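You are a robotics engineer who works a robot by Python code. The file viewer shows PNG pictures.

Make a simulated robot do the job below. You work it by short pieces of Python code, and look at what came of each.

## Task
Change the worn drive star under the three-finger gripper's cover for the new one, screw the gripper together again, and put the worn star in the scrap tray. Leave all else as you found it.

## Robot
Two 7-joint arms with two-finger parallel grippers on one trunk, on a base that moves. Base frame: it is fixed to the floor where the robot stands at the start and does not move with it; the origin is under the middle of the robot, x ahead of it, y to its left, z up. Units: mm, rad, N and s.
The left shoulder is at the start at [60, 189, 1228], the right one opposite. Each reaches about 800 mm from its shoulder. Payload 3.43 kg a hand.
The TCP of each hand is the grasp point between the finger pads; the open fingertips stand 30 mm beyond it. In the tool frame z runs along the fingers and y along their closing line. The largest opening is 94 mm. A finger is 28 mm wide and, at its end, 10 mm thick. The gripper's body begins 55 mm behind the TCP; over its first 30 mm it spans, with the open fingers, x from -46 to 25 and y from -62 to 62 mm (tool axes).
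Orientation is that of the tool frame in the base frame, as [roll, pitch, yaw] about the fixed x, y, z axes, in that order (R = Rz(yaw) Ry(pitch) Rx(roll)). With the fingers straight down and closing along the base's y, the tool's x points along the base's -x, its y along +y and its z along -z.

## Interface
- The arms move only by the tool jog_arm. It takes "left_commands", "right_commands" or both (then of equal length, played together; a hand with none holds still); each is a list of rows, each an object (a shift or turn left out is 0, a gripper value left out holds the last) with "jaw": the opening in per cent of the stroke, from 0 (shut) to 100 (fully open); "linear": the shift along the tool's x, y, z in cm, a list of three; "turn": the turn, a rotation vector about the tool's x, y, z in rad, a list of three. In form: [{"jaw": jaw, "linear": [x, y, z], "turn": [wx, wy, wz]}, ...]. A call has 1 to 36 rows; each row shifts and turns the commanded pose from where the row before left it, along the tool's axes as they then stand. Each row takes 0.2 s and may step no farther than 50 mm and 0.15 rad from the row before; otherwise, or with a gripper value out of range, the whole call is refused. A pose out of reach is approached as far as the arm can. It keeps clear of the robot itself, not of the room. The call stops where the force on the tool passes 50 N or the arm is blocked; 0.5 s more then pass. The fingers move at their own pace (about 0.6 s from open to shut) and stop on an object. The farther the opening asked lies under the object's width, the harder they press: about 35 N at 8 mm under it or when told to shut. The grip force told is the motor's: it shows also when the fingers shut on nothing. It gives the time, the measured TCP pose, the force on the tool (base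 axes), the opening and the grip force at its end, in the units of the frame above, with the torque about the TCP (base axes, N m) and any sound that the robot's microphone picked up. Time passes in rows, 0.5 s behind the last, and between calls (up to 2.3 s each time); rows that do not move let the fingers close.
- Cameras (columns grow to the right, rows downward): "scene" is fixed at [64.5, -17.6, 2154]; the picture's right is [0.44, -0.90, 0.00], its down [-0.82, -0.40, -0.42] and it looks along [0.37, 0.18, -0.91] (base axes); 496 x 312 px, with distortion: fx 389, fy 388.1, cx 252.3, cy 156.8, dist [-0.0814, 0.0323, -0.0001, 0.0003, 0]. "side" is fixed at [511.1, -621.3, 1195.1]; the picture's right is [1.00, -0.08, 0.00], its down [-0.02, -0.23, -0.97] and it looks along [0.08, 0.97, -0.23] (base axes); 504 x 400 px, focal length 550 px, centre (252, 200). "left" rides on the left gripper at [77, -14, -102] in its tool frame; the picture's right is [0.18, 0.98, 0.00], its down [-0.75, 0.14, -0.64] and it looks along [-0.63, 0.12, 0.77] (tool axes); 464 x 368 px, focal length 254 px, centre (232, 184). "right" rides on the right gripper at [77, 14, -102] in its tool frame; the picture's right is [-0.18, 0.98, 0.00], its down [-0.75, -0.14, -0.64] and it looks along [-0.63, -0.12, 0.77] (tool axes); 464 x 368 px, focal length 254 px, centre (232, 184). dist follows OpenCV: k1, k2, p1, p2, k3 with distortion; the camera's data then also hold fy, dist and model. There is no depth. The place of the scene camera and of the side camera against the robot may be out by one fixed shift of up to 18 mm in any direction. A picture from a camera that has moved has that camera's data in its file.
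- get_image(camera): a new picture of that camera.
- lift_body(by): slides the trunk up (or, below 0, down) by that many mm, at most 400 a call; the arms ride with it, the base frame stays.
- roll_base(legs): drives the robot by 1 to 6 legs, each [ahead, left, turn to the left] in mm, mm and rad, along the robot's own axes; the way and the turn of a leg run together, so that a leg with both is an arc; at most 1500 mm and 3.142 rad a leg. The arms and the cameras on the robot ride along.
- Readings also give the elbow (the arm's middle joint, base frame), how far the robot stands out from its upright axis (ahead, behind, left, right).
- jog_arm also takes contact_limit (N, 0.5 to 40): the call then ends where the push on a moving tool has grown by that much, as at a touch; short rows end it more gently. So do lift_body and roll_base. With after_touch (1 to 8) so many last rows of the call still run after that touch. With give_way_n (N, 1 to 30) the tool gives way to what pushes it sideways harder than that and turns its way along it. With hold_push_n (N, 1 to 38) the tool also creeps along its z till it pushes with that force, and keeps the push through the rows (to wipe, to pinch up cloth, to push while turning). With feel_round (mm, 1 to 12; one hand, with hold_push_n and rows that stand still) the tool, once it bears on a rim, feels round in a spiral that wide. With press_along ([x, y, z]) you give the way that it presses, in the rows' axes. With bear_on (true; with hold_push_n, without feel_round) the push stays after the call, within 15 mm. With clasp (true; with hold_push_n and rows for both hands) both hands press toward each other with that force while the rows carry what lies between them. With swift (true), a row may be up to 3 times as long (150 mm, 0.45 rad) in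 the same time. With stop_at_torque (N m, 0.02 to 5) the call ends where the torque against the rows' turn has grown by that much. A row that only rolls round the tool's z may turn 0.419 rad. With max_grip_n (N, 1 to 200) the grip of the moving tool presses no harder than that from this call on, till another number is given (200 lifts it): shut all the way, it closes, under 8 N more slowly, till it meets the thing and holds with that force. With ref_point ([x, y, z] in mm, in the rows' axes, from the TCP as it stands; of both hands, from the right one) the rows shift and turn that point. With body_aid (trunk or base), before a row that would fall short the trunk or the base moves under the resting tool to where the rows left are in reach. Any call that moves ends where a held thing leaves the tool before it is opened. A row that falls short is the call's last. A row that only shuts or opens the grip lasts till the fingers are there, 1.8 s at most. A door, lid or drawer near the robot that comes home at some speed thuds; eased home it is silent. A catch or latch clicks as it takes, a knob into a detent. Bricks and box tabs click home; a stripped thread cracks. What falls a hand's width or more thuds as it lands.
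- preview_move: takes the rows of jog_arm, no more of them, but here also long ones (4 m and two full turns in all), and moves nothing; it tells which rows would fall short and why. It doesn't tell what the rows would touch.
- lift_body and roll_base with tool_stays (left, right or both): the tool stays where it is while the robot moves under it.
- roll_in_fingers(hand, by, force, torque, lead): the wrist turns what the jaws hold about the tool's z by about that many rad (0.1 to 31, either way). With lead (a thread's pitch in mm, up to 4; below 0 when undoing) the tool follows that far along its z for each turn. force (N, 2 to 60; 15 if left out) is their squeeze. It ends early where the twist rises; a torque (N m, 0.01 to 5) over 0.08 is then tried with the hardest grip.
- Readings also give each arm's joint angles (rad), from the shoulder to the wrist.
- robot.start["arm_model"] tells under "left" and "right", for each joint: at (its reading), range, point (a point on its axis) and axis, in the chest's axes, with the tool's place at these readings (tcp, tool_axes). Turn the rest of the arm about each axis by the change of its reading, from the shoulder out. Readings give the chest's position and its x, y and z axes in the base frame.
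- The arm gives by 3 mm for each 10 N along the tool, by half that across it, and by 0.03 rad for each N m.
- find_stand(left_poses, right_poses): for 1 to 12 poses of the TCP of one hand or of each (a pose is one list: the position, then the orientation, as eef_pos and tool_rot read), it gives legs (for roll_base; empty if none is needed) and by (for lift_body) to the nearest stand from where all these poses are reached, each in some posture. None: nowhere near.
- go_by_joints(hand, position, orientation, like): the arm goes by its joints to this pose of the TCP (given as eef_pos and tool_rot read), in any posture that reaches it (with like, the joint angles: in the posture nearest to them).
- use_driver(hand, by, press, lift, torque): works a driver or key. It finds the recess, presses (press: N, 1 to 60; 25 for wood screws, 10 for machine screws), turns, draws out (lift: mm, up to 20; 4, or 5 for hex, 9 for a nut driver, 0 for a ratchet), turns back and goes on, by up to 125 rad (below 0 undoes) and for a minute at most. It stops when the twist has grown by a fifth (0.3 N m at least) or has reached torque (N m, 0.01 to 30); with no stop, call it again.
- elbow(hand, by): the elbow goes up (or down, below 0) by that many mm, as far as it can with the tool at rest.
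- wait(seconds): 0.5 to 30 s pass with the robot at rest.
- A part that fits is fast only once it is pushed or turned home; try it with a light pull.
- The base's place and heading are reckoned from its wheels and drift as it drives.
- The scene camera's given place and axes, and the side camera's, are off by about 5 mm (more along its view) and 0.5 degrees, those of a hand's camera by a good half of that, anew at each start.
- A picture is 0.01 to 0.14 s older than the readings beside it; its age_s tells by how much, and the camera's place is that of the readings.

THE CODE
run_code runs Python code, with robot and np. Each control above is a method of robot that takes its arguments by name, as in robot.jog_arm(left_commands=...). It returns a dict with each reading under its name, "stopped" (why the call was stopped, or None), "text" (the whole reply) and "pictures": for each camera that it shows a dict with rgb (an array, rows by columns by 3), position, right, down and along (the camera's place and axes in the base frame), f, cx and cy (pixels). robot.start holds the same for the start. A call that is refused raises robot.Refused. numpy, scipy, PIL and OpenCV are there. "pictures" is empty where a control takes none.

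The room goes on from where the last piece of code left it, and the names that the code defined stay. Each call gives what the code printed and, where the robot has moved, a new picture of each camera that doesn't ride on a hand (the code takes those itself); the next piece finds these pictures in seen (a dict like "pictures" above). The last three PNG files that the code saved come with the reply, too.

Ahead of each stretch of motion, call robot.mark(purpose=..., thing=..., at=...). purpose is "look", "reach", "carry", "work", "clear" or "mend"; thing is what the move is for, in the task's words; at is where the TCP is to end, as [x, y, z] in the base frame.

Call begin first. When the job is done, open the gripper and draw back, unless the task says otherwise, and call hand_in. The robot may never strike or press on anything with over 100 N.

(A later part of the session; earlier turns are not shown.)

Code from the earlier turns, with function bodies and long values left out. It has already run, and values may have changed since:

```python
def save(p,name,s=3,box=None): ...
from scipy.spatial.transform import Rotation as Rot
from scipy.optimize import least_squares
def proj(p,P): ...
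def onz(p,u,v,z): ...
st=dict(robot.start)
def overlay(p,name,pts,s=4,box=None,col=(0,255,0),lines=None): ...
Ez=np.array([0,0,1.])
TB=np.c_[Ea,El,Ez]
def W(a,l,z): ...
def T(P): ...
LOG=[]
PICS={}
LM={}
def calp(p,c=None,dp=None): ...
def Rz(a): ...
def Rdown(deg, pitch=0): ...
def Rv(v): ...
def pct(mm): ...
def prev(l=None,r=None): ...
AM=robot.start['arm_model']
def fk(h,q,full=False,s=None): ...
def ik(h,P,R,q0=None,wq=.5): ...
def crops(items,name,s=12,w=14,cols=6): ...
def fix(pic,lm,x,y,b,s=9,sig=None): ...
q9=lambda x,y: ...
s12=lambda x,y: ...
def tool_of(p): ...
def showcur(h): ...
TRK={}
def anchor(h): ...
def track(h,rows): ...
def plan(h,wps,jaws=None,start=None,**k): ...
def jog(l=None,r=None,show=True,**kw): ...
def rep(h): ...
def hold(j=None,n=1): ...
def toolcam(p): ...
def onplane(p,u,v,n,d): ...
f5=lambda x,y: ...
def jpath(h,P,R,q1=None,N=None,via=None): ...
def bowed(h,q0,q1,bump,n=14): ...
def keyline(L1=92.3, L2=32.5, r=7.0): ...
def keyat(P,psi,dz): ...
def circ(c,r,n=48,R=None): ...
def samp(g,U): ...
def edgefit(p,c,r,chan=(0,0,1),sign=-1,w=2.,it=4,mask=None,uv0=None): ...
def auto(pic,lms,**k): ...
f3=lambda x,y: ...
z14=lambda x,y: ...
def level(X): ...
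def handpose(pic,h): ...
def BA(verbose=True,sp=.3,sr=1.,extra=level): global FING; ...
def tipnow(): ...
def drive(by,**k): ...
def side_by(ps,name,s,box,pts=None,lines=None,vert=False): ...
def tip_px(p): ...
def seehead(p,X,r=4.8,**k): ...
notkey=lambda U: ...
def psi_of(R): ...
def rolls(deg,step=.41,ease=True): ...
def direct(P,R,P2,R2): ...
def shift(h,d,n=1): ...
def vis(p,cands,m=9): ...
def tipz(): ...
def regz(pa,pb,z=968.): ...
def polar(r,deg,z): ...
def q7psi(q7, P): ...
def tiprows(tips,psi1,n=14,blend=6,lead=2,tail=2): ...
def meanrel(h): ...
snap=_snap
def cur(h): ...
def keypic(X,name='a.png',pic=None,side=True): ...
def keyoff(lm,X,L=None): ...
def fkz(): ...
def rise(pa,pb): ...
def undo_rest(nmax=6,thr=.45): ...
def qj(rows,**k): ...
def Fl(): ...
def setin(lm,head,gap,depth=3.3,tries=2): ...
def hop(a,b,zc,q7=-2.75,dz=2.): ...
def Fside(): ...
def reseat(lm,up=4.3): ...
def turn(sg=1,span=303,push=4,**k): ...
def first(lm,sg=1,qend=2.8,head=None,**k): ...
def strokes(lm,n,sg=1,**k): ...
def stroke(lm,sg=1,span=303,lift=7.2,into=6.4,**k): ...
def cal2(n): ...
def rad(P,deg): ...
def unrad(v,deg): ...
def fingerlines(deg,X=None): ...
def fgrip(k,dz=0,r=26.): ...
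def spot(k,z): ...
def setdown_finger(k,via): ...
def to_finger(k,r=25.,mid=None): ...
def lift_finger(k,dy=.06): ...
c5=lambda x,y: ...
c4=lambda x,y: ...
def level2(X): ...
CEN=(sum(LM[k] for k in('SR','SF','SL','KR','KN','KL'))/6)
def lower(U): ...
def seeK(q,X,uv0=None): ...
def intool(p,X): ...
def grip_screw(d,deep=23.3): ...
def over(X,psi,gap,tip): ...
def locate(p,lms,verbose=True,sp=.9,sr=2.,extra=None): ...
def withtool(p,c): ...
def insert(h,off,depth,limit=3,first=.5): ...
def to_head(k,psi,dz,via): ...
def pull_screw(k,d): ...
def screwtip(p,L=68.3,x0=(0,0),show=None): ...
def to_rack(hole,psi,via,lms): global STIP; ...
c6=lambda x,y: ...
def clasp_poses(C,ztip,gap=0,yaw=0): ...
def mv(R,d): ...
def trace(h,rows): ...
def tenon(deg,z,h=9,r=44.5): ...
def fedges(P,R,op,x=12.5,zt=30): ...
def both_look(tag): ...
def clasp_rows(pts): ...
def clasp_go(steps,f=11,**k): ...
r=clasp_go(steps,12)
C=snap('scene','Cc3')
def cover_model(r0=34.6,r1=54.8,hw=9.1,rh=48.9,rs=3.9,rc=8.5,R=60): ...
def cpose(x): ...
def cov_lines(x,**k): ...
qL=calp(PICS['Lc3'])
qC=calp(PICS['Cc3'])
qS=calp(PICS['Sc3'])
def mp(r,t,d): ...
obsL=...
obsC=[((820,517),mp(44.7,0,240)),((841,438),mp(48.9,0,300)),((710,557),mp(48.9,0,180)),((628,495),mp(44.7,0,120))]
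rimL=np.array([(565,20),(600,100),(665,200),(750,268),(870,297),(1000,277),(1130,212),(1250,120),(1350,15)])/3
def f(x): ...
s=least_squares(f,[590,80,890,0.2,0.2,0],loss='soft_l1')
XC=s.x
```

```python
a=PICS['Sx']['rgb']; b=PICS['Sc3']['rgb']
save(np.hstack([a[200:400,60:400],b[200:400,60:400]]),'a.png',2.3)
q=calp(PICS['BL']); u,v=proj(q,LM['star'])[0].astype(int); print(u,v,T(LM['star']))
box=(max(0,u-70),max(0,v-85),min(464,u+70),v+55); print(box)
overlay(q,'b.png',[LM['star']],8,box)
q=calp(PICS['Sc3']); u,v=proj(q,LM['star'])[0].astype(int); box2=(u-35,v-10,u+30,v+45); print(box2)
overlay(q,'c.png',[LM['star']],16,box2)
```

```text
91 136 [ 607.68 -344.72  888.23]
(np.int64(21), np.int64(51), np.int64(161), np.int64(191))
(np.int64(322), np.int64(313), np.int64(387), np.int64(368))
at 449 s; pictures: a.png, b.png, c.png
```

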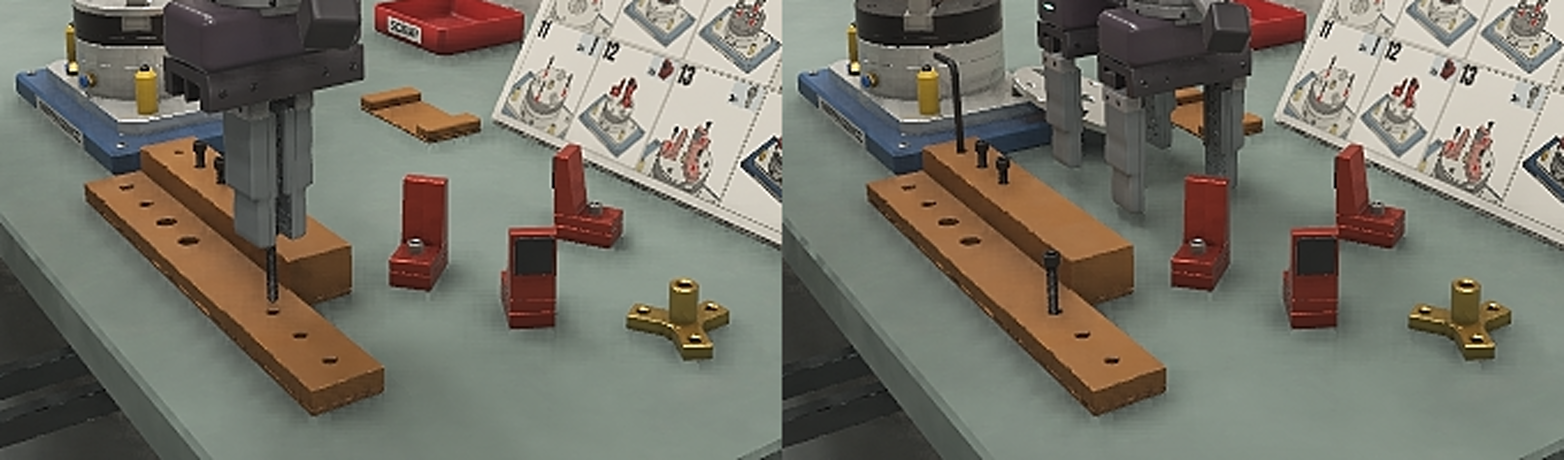

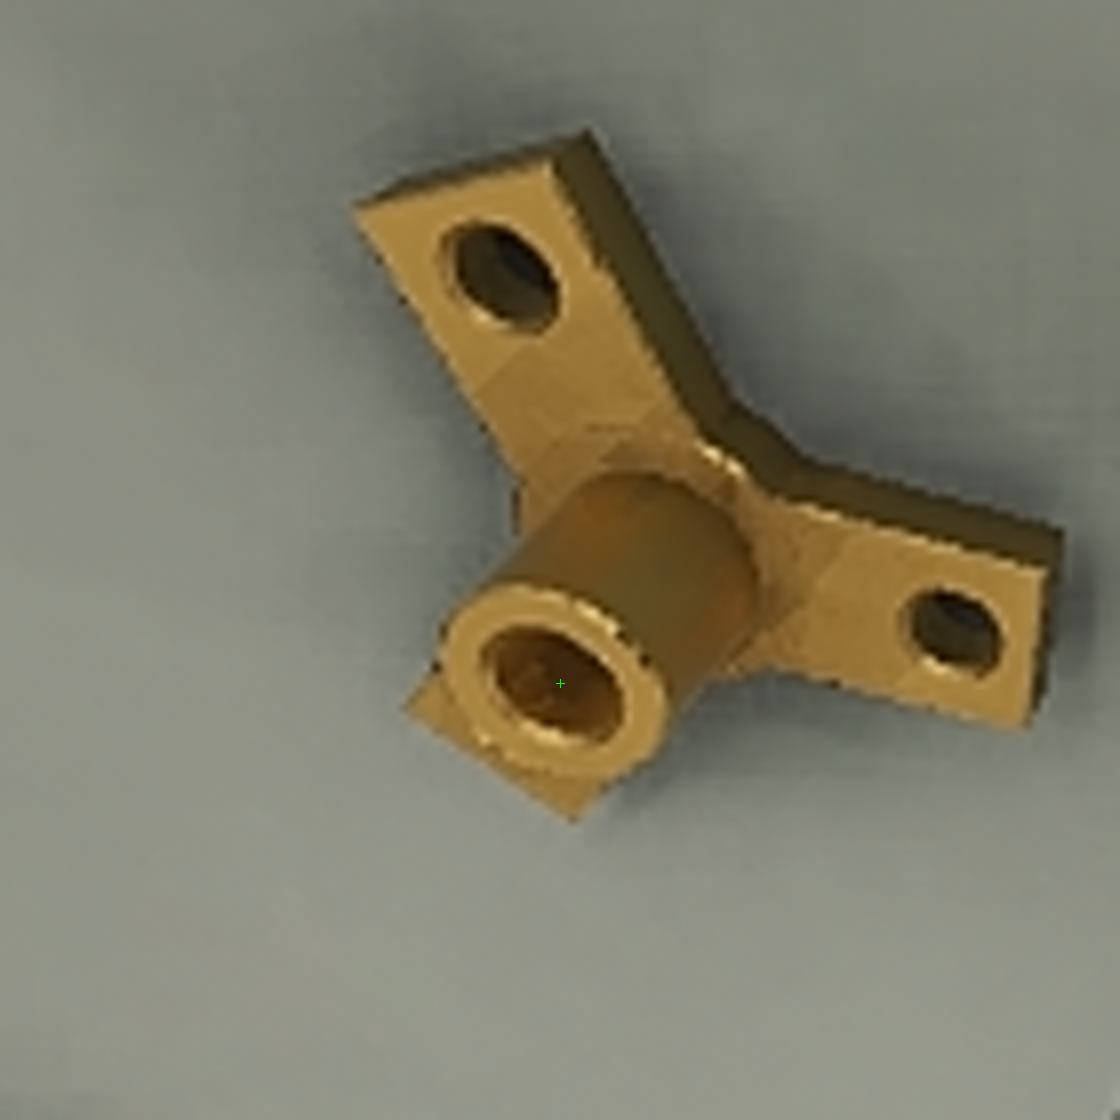

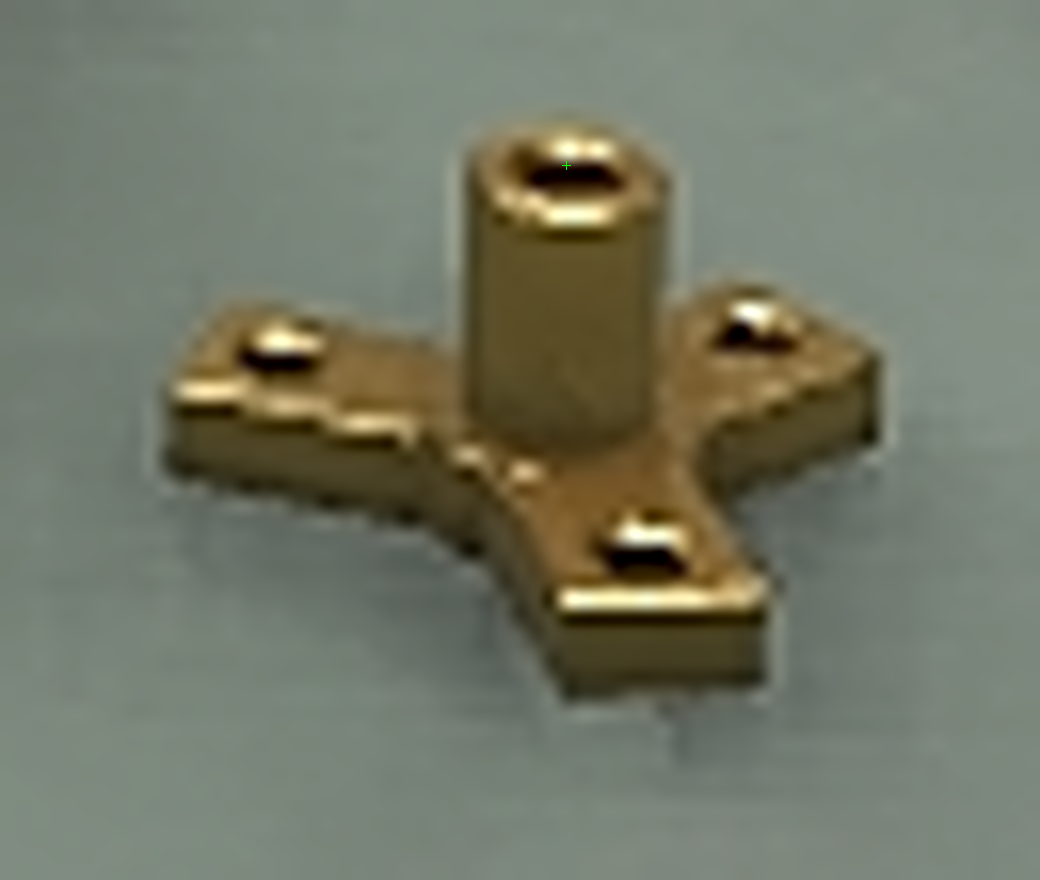

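```python
q=calp(PICS['BL']); qs=calp(PICS['Sc3'])
for z in(866,867,868):
    H=[onz(q,21+u/8,51+v/8,z) for u,v in((500,277),(950,632))]; Hs=[onz(qs,322+u/16,313+v/16,z) for u,v in((282,347),(757,322),(643,543))]
    c=T(LM['star'])
    print(z,[(np.hypot(*(T(h)-c)[:2]).round(1),np.degrees(np.arctan2(*(T(h)-c)[[1,0]])).round(1)) for h in H],[(np.hypot(*(T(h)-c)[:2]).round(1),np.degrees(np.arctan2(*(T(h)-c)[[1,0]])).round(1)) for h in Hs])
    E=[T(onz(q,21+u/8,51+v/8,z))-c for u,v in((355,207),(550,160),(1045,570),(1027,727),(578,822),(403,707))]; print(np.array(E)[:,:2].round(1).tolist(),np.mean(E,0).round(2))
def clasp_tilt(x,op=56.,e=3.,gap=0,head=None,DCx=None):
    P,R=cpose(x); n=R[:,2]; lev=np.cross(Ez,n); lev/=np.linalg.norm(lev); lev*=np.sign(T(lev)[1])
    if head is not None:
        d=W(np.cos(np.radians(head)),np.sin(np.radians(head)),0); lev=d-n*(n@d); lev/=np.linalg.norm(lev)
    dc=13.3+np.sqrt(60**2-(op/2)**2)+gap; c=P+n*(30-5.5-e)
    mk=lambda s:(c+s*lev*dc,np.c_[s*lev,np.cross(-n,s*lev),-n])
    return mk(1),mk(-1)
gl,gr=clasp_tilt(XC); print(T(gl[0]),T(gl[1][:,0]),T(gl[1][:,2]),T(gr[0]))
e6=lambda g:list(g[0])+list(Rot.from_matrix(g[1]).as_euler('xyz'))
print(robot.find_stand(left_poses=[e6(gl)],right_poses=[e6(gr)]))
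```

```text
866 [(np.float64(23.0), np.float64(-115.4)), (np.float64(22.3), np.float64(119.5))] [(np.float64(23.8), np.float64(112.9)), (np.float64(25.9), np.float64(6.8)), (np.float64(20.1), np.float64(-115.1))]
[[-6.5, -30.4], [-20.5, -22.7], [-21.7, 21.1], [-8.5, 29.4], [30.5, 8.9], [31.1, -7.4]] [  0.74  -0.19 -22.23]
867 [(np.float64(23.2), np.float64(-117.0)), (np.float64(22.5), np.float64(121.2))] [(np.float64(23.1), np.float64(117.4)), (np.float64(24.3), np.float64(4.0)), (np.float64(21.9), np.float64(-116.9))]
[[-7.2, -30.3], [-21.1, -22.6], [-22.3, 21.0], [-9.1, 29.2], [29.6, 8.8], [30.2, -7.4]] [  0.01  -0.2  -21.23]
868 [(np.float64(23.4), np.float64(-118.5)), (np.float64(22.7), np.float64(122.7))] [(np.float64(22.5), np.float64(122.2)), (np.float64(22.8), np.float64(0.8)), (np.float64(23.7), np.float64(-118.4))]
[[-7.9, -30.1], [-21.7, -22.5], [-22.9, 20.8], [-9.8, 29.0], [28.7, 8.7], [29.3, -7.3]] [ -0.71  -0.22 -20.23]
[632.38 137.   907.04] [0.45 0.9  0.  ] [-0.34  0.17 -0.93] [573.26  18.16 907.04]
{'stopped': None, 'text': 'legs: [[225.0, 0.0, 0.0]]\nby: 0.0', 'legs': [[225.0, 0.0, 0.0]], 'by': 0.0, 'pictures': {}}
at 449 s; pictures: scene, side
```

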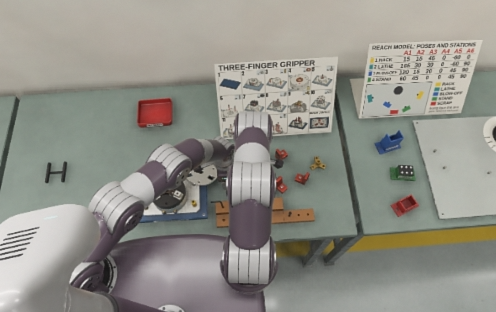

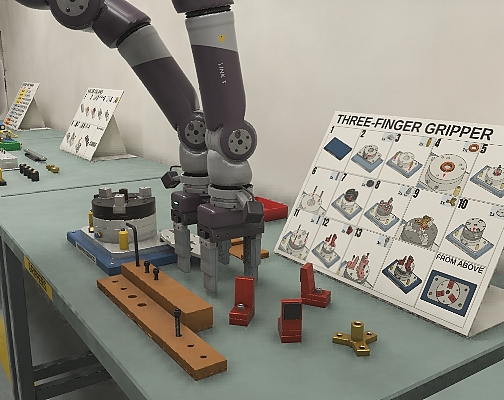

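```python
for h in('left','right'):
    P,R,pts=fk(h,st[h+'_joint angles'],True); print(h,[T(p).round(0).tolist() for p in pts],T(P)); print(AM[h]['range'])
    print('wrist-tcp',np.linalg.norm(pts[5]-P),R.T@(pts[5]-P),'sh-wr',np.linalg.norm(pts[5]-pts[1]))
    q=np.array(st[h+'_joint angles']); 
    for q4 in(1.2,.8,.5,.3,.15,0):
        q[3]=q4; pts=fk(h,q,True)[2]; print('  q4',q4,round(np.linalg.norm(pts[5]-pts[1])),end='')
    print()
for head in(64,80,95,110,125,140,154):
    gl,gr=clasp_tilt(XC,head=head); o=[]
    for h,g in(('left',gl),('right',gr)):
        P,R,pts=fk(h,st[h+'_joint angles'],True); w=g[0]+g[1]@(R.T@(pts[5]-P)); d=w-pts[1]; o.append((round(np.hypot(*d[:2])),round(d[2]),round(np.linalg.norm(d)),round(ik(h,*g)[1],1)))
    print(head,o)
```

```text
left [[195.0, 309.0, 1232.0], [195.0, 309.0, 1332.0], [313.0, 209.0, 1366.0], [430.0, 111.0, 1310.0], [489.0, 60.0, 1259.0], [569.0, -7.0, 1107.0], [569.0, -9.0, 1038.0]] [568.83 -11.87 902.54]
[[-2.25147, 2.25147], [-0.31416, 2.70526], [-0.45379, 1.65806], [0.03491, 2.56563], [-2.86234, 2.86234], [-2.00713, 0.95993], [-3.00197, 3.00197]]
wrist-tcp 205.00019662122875 [  -0.09    0.03 -205.  ] sh-wr 538.7962314361565
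  q4 1.2 490  q4 0.8 542  q4 0.5 567  q4 0.3 577  q4 0.15 580  q4 0 581
right [[199.0, -68.0, 1231.0], [199.0, -68.0, 1331.0], [333.0, -81.0, 1415.0], [486.0, -96.0, 1363.0], [536.0, -101.0, 1284.0], [569.0, -103.0, 1103.0], [569.0, -102.0, 1033.0]] [ 568.88 -100.38  898.09]
[[-2.25147, 2.25147], [-0.31416, 2.70526], [-0.45379, 1.65806], [0.03491, 2.56563], [-2.86234, 2.86234], [-2.00713, 0.95993], [-3.00197, 3.00197]]
wrist-tcp 205.00033259701377 [  -0.05   -0.07 -205.  ] sh-wr 436.01680782904805
  q4 1.2 449  q4 0.8 508  q4 0.5 538  q4 0.3 552  q4 0.15 559  q4 0 562
64 [(546, -234, 594, 32.5), (447, -234, 504, 0.0)]
80 [(530, -228, 577, 22.4), (461, -240, 520, 0.0)]
95 [(516, -222, 561, 13.4), (477, -246, 536, 0.0)]
110 [(503, -217, 547, 5.4), (493, -251, 553, 0.0)]
125 [(492, -213, 536, 0.0), (509, -255, 569, 6.5)]
140 [(486, -210, 529, 0.0), (523, -258, 583, 15.6)]
154 [(484, -210, 528, 0.0), (535, -258, 594, 22.5)]
at 449 s; pictures: none, as the robot has not moved
```

```python
Pl,Rl=TRK['left']['cmd']; Pr,Rr=TRK['right']['cmd']
robot.mark(purpose='mend',thing='hands apart and up, after the cover slipped from the clasp',at=(Pr+W(0,-25,40)).tolist())
rl=shift('left',W(0,2,0))+shift('left',W(0,0,12))+shift('left',W(0,0,28))
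rr=shift('right',W(0,-10,1))+shift('right',W(0,-10,14))+shift('right',W(0,-5,25))
r=jog(rl,rr)
anchor('left'); anchor('right')
Pl,Rl=TRK['left']['cmd']; Pr,Rr=TRK['right']['cmd']
gl=(np.r_[CEN[:2],980.3+30+12],Rdown(-90)); gr=(LM['star']+(30+14)*Ez,Rdown(62))
rowsL=plan('left',[(Pl+W(-8,8,95),Rdown(-90)),(gl[0]+W(3,-15,16),None),gl],jaws=[(.3,pct(30))],v=34,blend=35)
rowsR=plan('right',[(Pr+W(3,-15,55),None),(gr[0]+W(-3,15,58),gr[1]),gr],jaws=[(.3,pct(30))],v=34,blend=35,n=len(rowsL))
print(np.c_[trace('left',rowsL),trace('right',rowsR)].round(0)); _=prev(rowsL,rowsR)
```

```text
t 451.1 stopped: None {}
  left [567.19 -12.38 943.81] tilt [-1. -4.] psi -90.3 | -cmd [-1.8 -2.   1.1] | F [-0.2 -0.2  0. ] M [ 0.    0.01 -0.04] op 66.0 gf 0.0 q [-0.724, 1.201, 0.387, 0.934, 0.005, 0.614, -0.864]
  right [ 569.43 -120.73  936.73] tilt [ 1. -4.] psi 90.1 | -cmd [-0.6  1.9  0. ] | F [-0.7  0.   0.2] M [0.02 0.02 0.  ] op 65.6 gf 0.1 q [0.15, 0.874, 0.681, 1.37, -0.03, 0.211, -1.686]
[[ 566.  -11.  957.  570. -124.  951.]
 [ 564.   -9.  983.  572. -133.  976.]
 [ 561.   -6. 1013.  576. -159.  991.]
 [ 555.   12. 1036.  581. -190.  991.]
 [ 546.   41. 1039.  587. -221.  991.]
 [ 538.   70. 1039.  592. -253.  991.]
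 [ 530.   99. 1039.  597. -284.  991.]
 [ 521.  129. 1038.  602. -316.  989.]
 [ 513.  158. 1038.  606. -336.  966.]
 [ 508.  178. 1030.  607. -342.  943.]
 [ 507.  185. 1022.  608. -345.  932.]]
11 11 every row is in reach
at 451 s; pictures: scene, side
```

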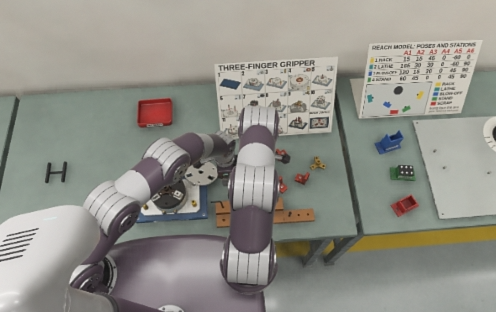

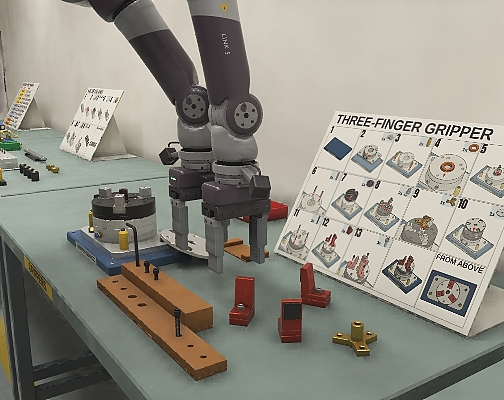

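```python
robot.mark(purpose='reach',thing='worn drive star (left hand) and new drive star (right hand)',at=(gl[0]-27*Ez).tolist())
r=jog(rowsL,rowsR)
L=snap('left','Lw0'); Rp=snap('right','Rn0'); S=snap('side','Sw0'); C=snap('scene','Cw0')
save(L,'a.png',7,(130,30,335,215)); save(Rp,'b.png',7,(130,20,335,215)); save(S,'c.png',8,(70,160,280,290))
```

```text
t 454.1 stopped: None {}
  left [ 508.39  184.26 1021.45] tilt [3. 1.] psi -89.8 | -cmd [ 0.9 -0.4 -0.4] | F [0.4 0.3 0.8] M [ 0.02  0.01 -0.03] op 29.9 gf 0.0 q [-0.396, 0.522, 0.737, 1.656, -0.009, 0.222, -1.173]
  right [ 607.69 -344.61  935.2 ] tilt [-1.  2.] psi 61.8 | -cmd [0.  0.1 1.5] | F [-0.8  0.1 -0.6] M [ 0.   -0.01 -0.01] op 29.7 gf 0.0 q [0.607, 1.234, 0.372, 0.913, 0.002, 0.621, -1.677]
at 454 s; pictures: scene, side, a.png, b.png, c.png
```

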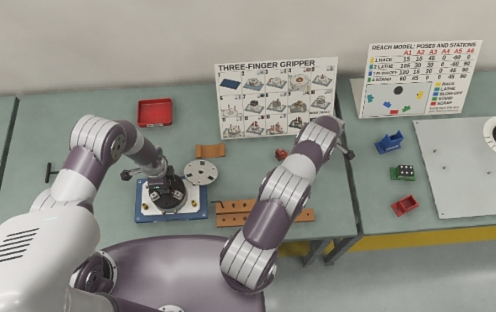

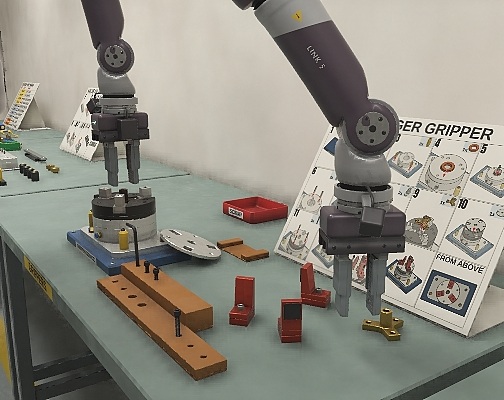

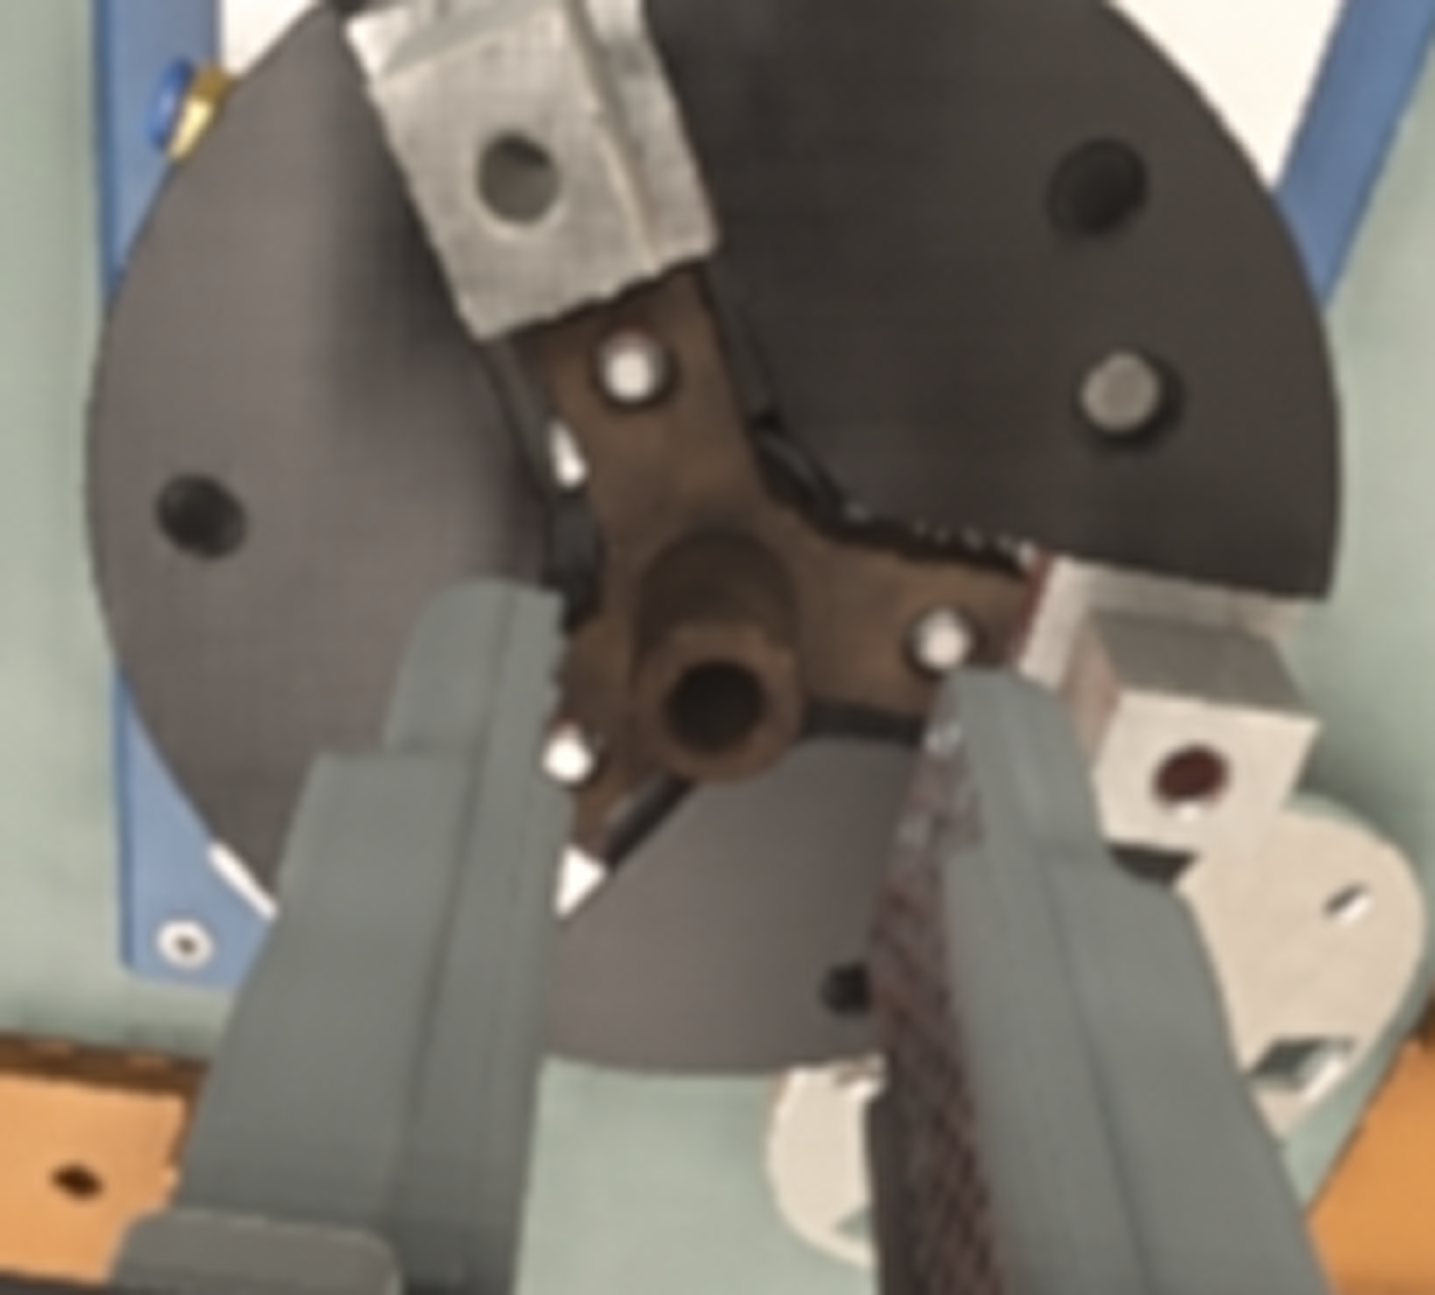

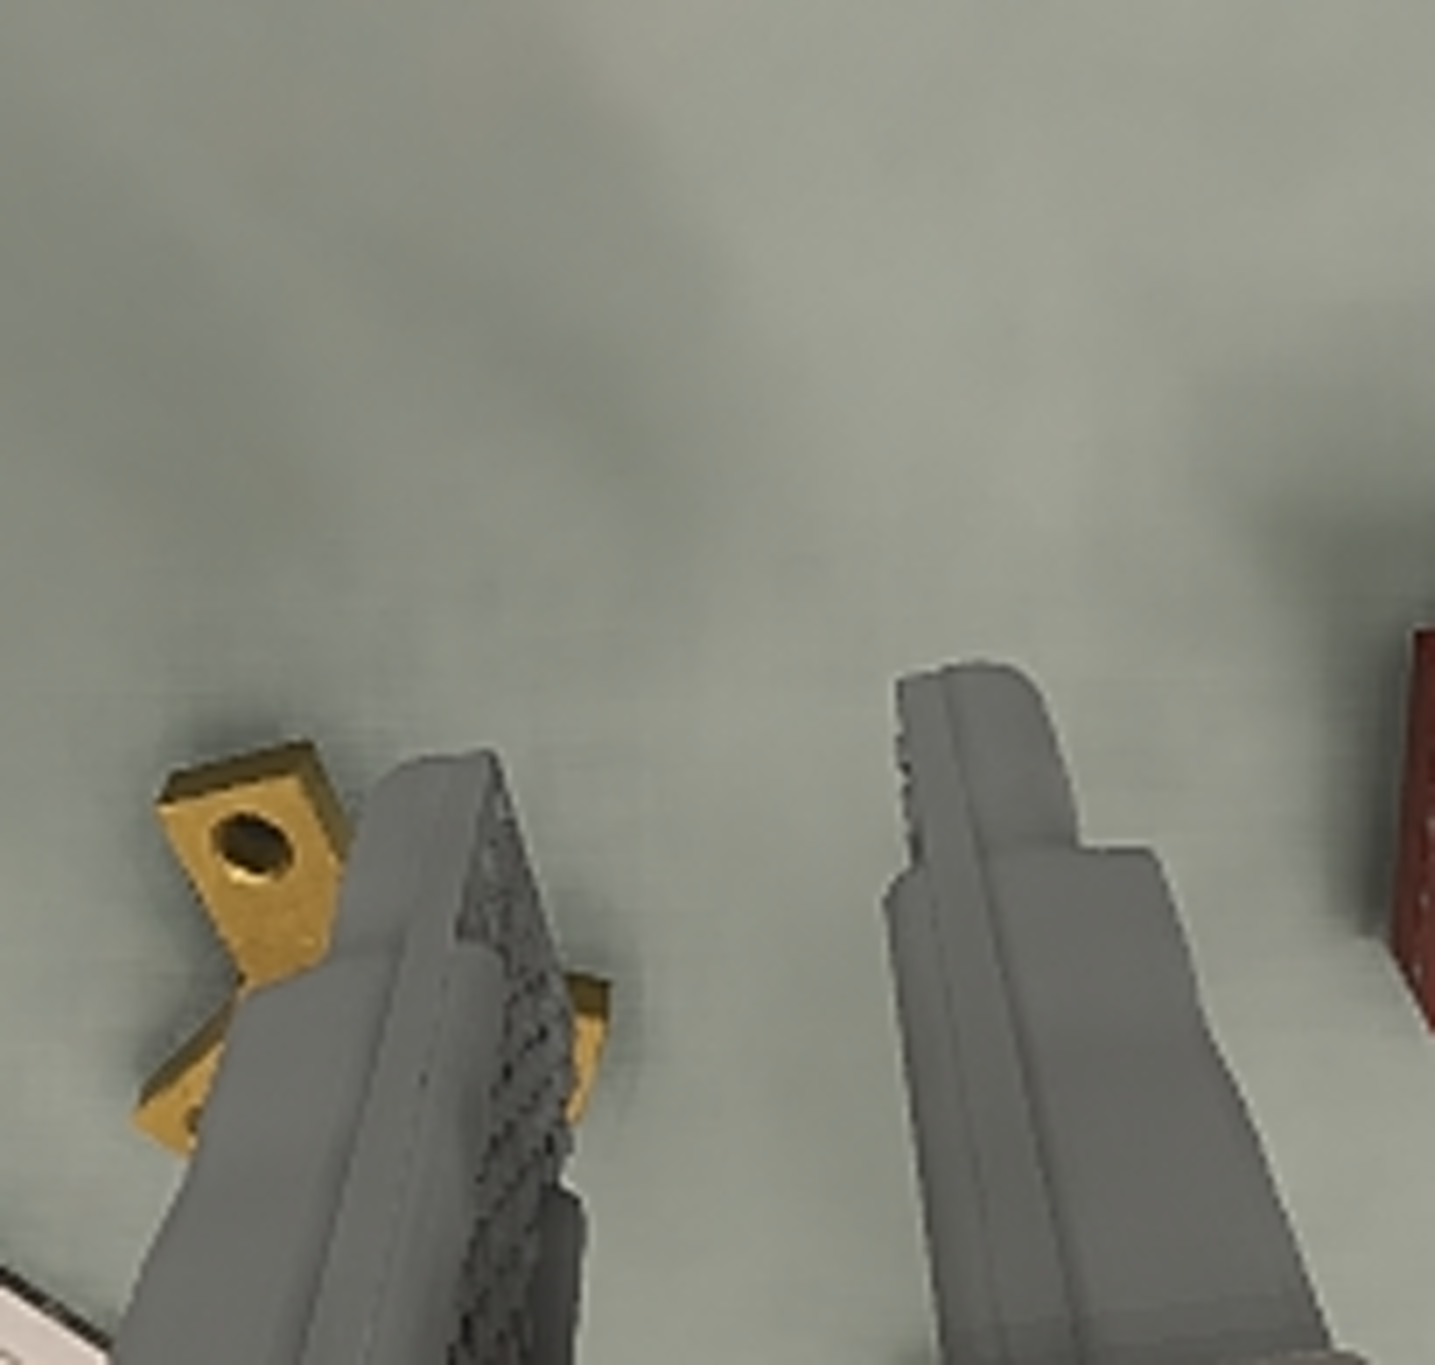

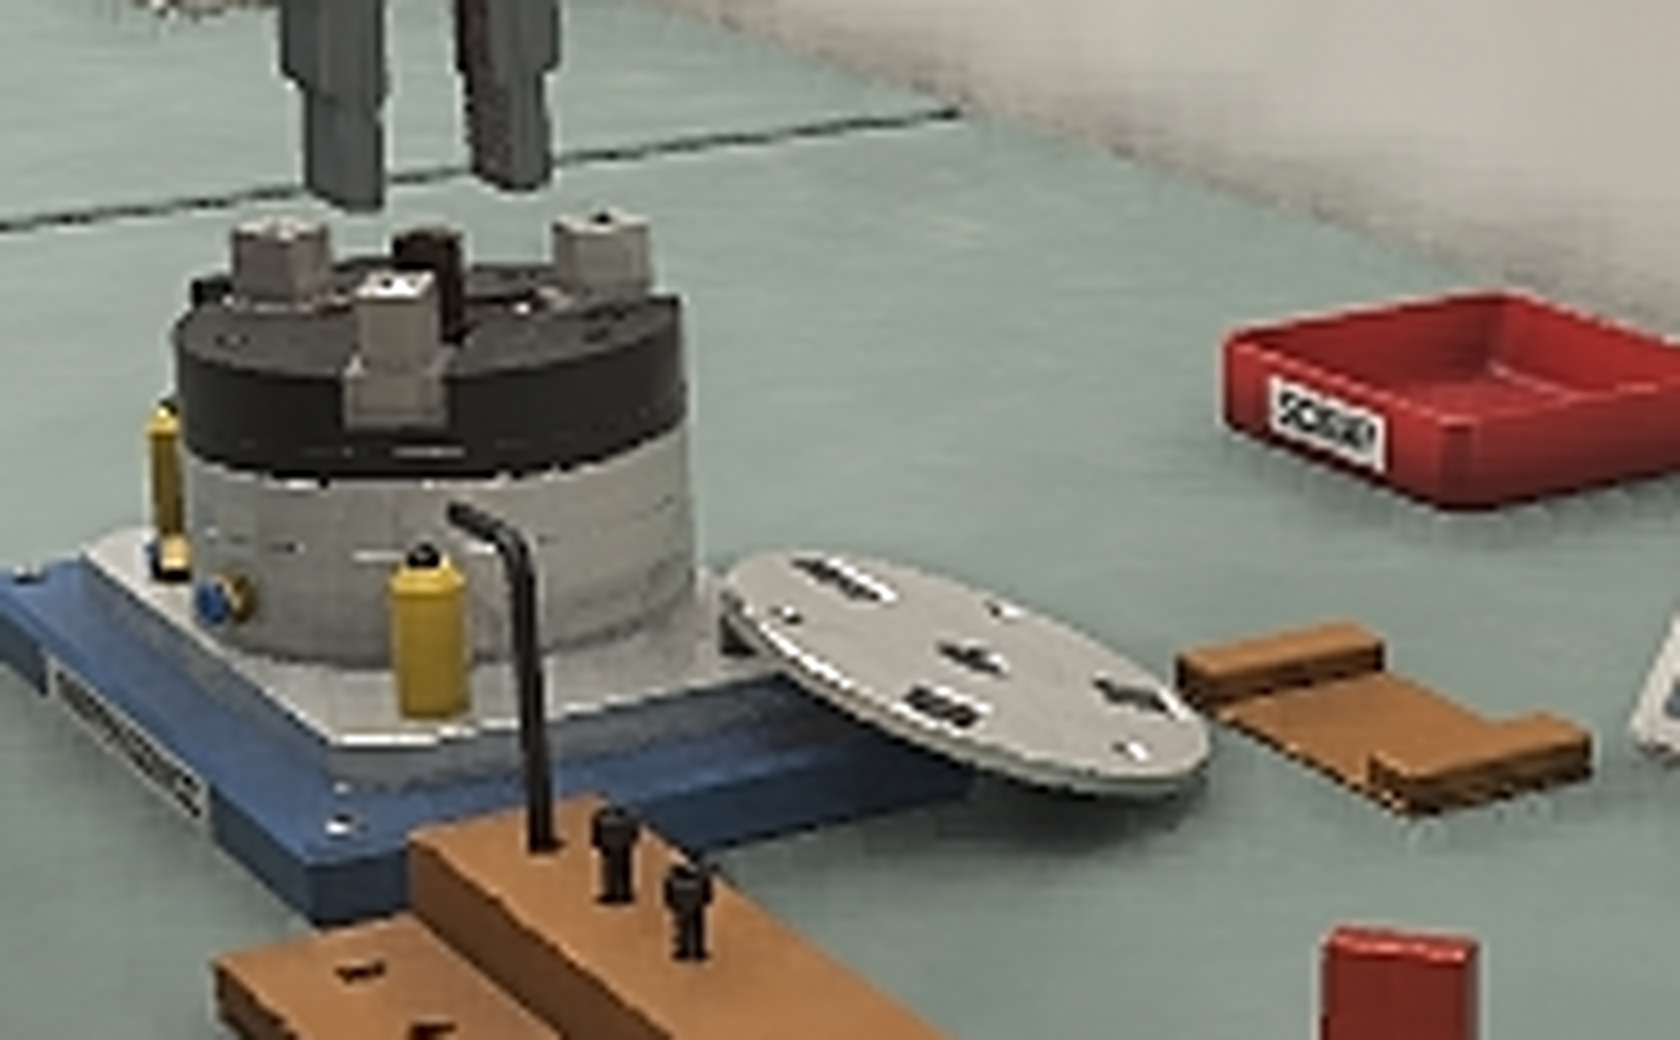

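```python
for e in LOG[-9:]:
    print(e.get('t'),e.get('chest position'),e.get('robot x, y, heading'),e.get('right_joint angles'),e.get('right_elbow'),[k for k in e if k not in robot.start and 'joints allow' not in k])
q=calp(PICS['Rn0'])
E=[T(onz(q,130+u/7,20+v/7,867.2)) for u,v in((157,803),(300,778),(252,846),(133,1115),(611,1015))]; print(np.array(E).round(1))
qs=calp(PICS['Sw0']); save(PICS['Sw0'],'a.png',10,(290,250,430,360)); save(PICS['Sc3'],'b.png',10,(290,250,430,360)); save(PICS['Rn0'],'c.png',3)
```

```text
435.1 [59.9, 173.5, 1329.3] [55.7, 174.8, 0.526] [0.506, 0.461, 0.728, 1.796, -0.03, 0.148, -2.042] [437.4, 47.3, 1500.7] []
437.2 [60.1, 173.3, 1329.3] [55.7, 174.8, 0.526] [0.506, 0.461, 0.728, 1.798, -0.03, 0.148, -2.04] [437.4, 47.3, 1500.7] []
438.3 [59.9, 173.3, 1329.3] [55.7, 174.8, 0.526] [0.506, 0.461, 0.728, 1.796, -0.03, 0.148, -2.04] [437.4, 47.3, 1500.7] ['stopped in row 3 (left hand)']
442.6 [59.5, 176.2, 1329.9] [55.7, 174.8, 0.526] [-0.531, 0.661, 0.709, 1.538, -0.03, 0.236, -1.004] [329.8, 265.5, 1453.6] []
443.7 [59.4, 176.2, 1330.0] [55.7, 174.8, 0.526] [-0.543, 0.668, 0.698, 1.524, -0.042, 0.26, -0.983] [329.6, 269.2, 1454.8] []
445.5 [59.5, 176.2, 1329.9] [55.7, 174.8, 0.526] [-0.545, 0.592, 0.681, 1.573, -0.049, 0.307, -0.972] [324.4, 260.5, 1476.8] []
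449.3 [60.7, 173.6, 1330.8] [55.7, 174.8, 0.526] [0.105, 1.011, 0.67, 1.276, 0.07, 0.185, -1.735] [468.9, 160.2, 1361.7] []
451.1 [60.4, 173.5, 1330.7] [55.7, 174.8, 0.526] [0.15, 0.874, 0.681, 1.37, -0.03, 0.211, -1.686] [467.6, 143.2, 1401.7] []
454.1 [60.4, 173.3, 1330.7] [55.7, 174.8, 0.526] [0.607, 1.234, 0.372, 0.913, 0.002, 0.621, -1.677] [512.6, 17.9, 1344.6] []
[[ 661.9 -370.   867.2]
 [ 648.3 -362.7  867.2]
 [ 658.2 -360.5  867.2]
 [ 696.6 -344.9  867.2]
 [ 643.2 -320.5  867.2]]
at 454 s; pictures: a.png, b.png, c.png
```

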